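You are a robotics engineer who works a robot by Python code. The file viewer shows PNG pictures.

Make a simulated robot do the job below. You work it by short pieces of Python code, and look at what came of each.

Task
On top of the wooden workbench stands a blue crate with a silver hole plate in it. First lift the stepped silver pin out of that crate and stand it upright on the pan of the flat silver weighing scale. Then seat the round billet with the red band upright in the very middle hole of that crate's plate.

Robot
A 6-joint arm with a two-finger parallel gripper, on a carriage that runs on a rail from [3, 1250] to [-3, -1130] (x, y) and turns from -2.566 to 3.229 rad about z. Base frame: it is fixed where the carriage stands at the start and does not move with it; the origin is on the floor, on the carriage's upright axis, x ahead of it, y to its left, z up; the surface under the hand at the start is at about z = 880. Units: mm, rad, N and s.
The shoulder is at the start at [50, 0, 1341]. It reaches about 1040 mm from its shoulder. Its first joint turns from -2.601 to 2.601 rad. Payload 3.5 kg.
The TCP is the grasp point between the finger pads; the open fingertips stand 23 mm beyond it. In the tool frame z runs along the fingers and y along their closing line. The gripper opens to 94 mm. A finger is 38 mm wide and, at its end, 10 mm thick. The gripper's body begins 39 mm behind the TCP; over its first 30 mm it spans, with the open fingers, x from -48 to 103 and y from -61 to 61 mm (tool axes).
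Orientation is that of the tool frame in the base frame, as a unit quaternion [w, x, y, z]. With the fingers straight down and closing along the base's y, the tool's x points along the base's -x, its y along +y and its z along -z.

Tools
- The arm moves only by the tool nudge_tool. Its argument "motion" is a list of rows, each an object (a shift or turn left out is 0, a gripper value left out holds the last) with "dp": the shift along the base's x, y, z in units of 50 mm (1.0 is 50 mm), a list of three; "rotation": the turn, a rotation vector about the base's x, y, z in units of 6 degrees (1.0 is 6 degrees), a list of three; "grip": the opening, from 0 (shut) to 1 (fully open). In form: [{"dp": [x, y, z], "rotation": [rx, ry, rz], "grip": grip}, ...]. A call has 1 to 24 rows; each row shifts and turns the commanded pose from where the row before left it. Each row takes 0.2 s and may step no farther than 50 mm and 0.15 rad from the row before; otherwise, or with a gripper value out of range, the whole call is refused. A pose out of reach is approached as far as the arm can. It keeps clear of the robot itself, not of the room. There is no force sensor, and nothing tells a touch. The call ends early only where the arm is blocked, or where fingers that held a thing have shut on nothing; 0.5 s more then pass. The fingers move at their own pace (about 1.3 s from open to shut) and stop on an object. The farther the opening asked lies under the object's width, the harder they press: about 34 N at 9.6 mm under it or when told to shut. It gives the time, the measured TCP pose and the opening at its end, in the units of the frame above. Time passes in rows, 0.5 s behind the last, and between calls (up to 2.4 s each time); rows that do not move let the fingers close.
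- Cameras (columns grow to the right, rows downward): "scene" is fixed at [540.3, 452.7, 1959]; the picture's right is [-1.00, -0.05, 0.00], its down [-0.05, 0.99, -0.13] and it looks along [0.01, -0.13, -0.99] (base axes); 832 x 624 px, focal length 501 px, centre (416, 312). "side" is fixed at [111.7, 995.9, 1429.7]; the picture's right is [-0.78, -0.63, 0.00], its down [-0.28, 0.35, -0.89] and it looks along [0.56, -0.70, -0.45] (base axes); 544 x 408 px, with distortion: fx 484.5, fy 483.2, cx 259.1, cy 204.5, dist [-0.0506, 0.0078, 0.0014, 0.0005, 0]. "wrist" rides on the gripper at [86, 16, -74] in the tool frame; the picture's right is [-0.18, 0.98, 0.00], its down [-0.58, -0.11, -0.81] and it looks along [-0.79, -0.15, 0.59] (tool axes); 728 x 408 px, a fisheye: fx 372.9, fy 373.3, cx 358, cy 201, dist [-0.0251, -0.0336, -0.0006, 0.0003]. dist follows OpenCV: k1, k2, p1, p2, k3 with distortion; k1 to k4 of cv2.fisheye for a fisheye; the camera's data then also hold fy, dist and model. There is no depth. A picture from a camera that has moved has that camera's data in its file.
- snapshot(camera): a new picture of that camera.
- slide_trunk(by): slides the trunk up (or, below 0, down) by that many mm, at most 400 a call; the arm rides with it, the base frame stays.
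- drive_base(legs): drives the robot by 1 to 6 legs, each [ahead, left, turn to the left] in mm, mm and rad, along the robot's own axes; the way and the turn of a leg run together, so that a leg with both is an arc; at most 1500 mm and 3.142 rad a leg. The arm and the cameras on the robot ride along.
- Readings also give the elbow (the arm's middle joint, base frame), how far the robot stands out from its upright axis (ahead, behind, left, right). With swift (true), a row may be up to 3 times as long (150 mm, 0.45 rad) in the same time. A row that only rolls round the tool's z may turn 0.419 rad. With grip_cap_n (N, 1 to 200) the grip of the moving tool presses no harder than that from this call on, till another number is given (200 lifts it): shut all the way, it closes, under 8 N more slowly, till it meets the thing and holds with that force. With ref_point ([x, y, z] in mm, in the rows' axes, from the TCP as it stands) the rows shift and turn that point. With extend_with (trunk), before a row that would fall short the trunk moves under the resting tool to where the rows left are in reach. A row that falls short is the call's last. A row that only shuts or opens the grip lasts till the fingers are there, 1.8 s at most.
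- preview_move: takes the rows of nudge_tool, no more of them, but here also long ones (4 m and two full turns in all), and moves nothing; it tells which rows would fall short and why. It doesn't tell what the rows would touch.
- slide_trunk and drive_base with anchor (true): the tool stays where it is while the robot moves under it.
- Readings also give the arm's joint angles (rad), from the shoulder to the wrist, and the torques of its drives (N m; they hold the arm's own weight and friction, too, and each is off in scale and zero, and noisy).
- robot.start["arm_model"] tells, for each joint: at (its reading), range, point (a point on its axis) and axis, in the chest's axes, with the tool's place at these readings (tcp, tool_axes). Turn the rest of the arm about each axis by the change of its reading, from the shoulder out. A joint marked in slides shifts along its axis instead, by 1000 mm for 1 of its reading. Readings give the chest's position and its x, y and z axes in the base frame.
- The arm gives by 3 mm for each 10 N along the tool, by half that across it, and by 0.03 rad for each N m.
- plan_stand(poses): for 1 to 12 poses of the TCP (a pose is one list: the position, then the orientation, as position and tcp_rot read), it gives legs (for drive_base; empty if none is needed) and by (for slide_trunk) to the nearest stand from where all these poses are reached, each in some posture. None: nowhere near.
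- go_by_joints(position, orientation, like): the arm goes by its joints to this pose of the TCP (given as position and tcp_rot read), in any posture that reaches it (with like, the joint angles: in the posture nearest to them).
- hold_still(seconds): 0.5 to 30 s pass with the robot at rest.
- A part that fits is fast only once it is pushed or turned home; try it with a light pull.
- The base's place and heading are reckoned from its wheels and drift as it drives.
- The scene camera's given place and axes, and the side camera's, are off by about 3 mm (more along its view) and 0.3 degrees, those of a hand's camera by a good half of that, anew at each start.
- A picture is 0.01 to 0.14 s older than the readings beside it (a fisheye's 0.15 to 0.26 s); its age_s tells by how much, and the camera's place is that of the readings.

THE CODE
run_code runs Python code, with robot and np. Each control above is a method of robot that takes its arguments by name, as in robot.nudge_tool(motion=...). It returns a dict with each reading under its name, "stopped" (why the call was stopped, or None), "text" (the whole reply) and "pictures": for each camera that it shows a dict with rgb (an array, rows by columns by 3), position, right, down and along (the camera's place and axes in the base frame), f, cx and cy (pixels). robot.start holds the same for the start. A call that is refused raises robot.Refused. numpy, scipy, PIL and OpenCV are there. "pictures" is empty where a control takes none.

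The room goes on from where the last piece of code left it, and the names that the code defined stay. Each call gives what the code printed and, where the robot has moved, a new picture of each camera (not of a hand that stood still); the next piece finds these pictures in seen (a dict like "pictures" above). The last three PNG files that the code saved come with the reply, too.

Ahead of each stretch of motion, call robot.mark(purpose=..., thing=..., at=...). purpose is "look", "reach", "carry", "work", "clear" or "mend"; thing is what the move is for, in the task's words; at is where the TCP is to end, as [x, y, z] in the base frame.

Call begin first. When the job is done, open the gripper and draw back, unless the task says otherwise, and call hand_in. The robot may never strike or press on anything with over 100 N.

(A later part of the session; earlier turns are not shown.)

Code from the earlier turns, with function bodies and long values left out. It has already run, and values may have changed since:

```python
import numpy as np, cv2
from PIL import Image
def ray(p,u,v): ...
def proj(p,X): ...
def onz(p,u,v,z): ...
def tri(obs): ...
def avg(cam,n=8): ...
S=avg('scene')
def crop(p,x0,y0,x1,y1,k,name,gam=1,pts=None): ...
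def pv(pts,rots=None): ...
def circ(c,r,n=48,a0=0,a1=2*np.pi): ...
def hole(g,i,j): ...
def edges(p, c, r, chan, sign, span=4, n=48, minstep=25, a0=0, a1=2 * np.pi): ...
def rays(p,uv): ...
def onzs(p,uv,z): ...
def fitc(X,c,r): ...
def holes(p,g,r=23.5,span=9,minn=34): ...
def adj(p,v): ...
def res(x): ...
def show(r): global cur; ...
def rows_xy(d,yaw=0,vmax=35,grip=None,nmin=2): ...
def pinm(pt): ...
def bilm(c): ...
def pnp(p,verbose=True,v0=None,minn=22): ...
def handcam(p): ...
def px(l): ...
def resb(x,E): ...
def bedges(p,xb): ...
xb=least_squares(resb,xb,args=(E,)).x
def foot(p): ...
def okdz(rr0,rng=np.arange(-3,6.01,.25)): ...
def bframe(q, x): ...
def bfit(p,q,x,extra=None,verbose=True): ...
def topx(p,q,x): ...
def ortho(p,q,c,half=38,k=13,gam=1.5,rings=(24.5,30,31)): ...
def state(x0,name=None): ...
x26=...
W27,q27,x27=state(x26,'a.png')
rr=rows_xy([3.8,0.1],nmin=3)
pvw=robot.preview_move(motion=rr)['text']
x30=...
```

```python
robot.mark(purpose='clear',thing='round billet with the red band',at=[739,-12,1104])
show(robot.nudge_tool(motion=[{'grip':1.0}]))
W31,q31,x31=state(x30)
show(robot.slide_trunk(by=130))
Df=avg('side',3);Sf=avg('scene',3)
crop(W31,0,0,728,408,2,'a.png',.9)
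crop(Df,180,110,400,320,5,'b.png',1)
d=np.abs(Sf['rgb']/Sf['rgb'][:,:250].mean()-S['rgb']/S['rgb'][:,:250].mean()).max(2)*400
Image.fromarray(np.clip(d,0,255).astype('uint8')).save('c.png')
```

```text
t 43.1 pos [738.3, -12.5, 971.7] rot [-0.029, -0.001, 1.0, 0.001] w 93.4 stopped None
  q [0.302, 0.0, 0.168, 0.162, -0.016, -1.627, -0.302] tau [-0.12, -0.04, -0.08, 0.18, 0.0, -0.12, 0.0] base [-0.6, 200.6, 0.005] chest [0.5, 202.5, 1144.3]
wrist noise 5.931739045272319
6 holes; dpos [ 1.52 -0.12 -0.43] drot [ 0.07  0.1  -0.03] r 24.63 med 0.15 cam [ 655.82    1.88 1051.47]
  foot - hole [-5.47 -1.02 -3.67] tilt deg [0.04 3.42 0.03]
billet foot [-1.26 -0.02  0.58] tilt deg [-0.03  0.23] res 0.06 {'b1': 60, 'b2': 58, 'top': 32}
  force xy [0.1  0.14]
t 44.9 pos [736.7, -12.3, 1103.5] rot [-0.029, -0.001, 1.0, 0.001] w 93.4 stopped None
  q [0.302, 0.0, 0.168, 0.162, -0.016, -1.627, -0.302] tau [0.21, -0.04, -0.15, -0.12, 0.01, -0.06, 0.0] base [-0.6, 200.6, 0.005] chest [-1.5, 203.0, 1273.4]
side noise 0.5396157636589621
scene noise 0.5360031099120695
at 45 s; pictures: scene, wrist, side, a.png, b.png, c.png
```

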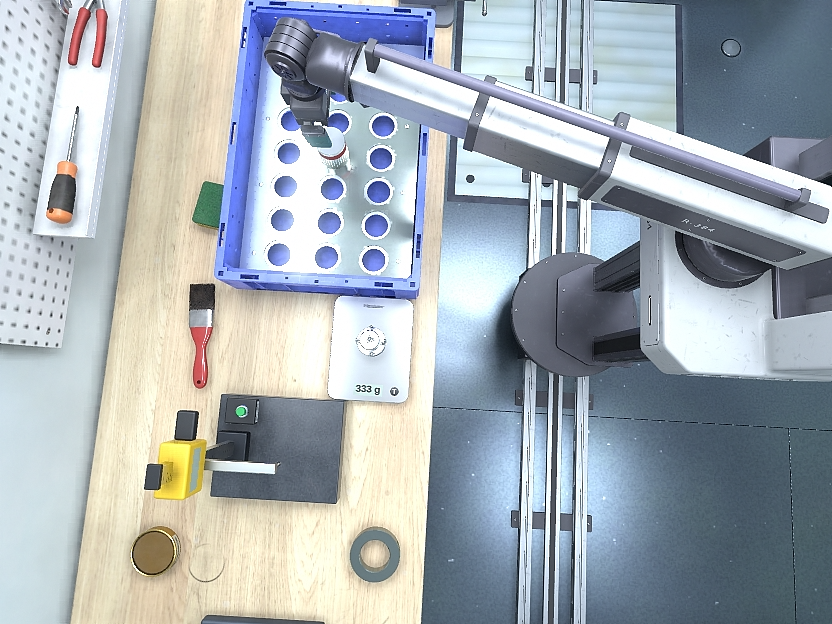

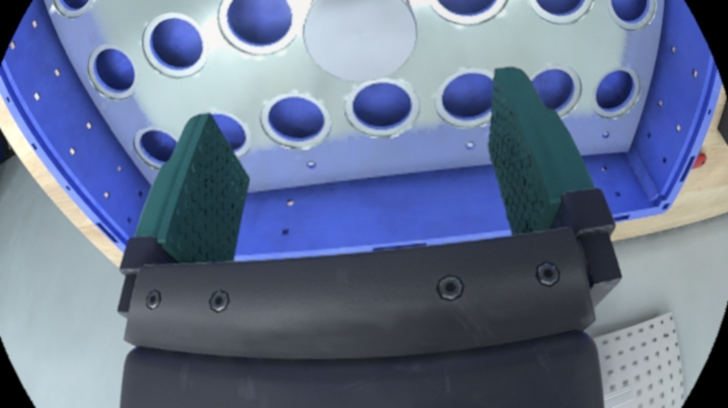

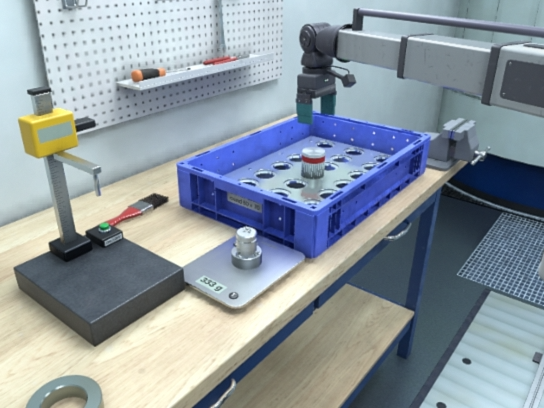

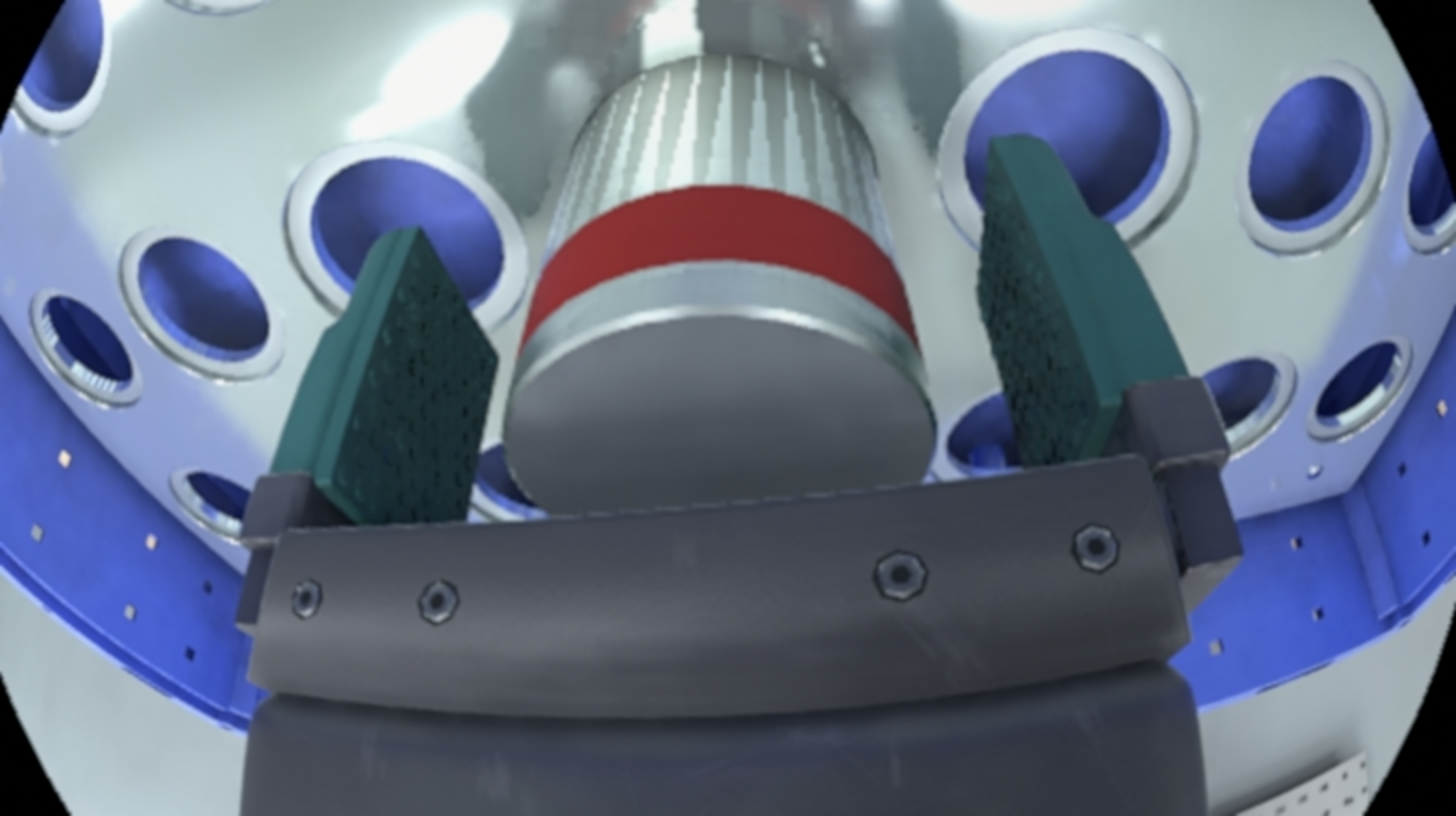

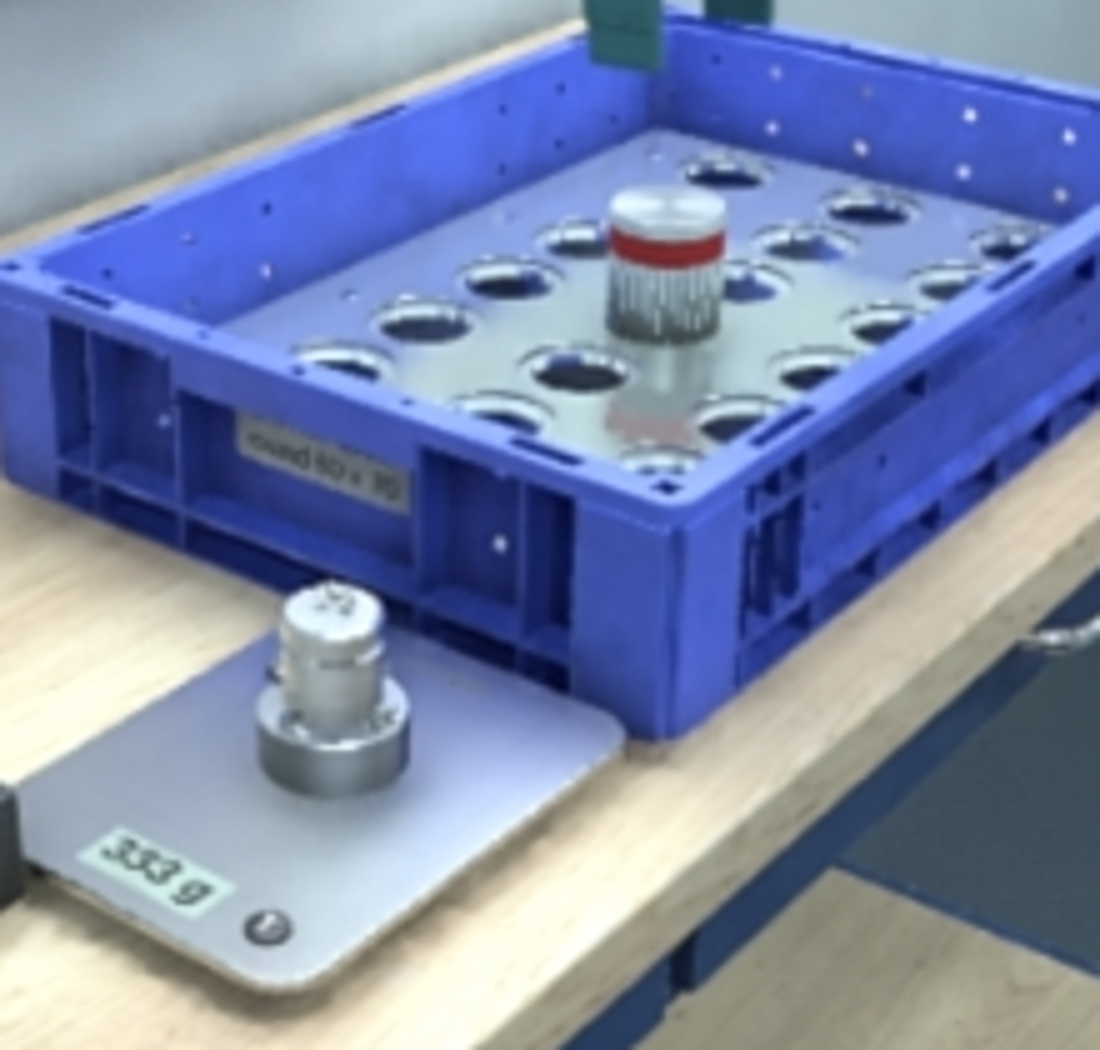

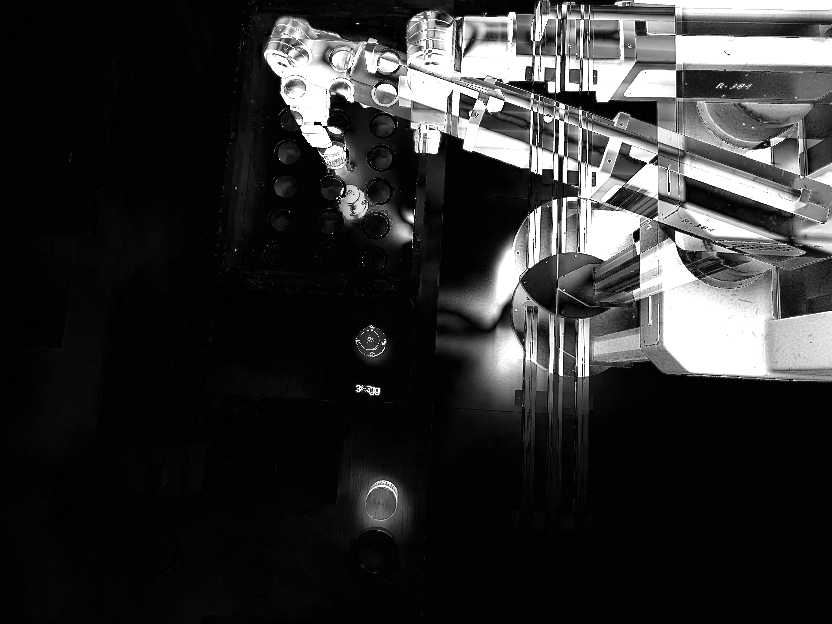

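Request:
hand_in()

```text
Handed in.
```

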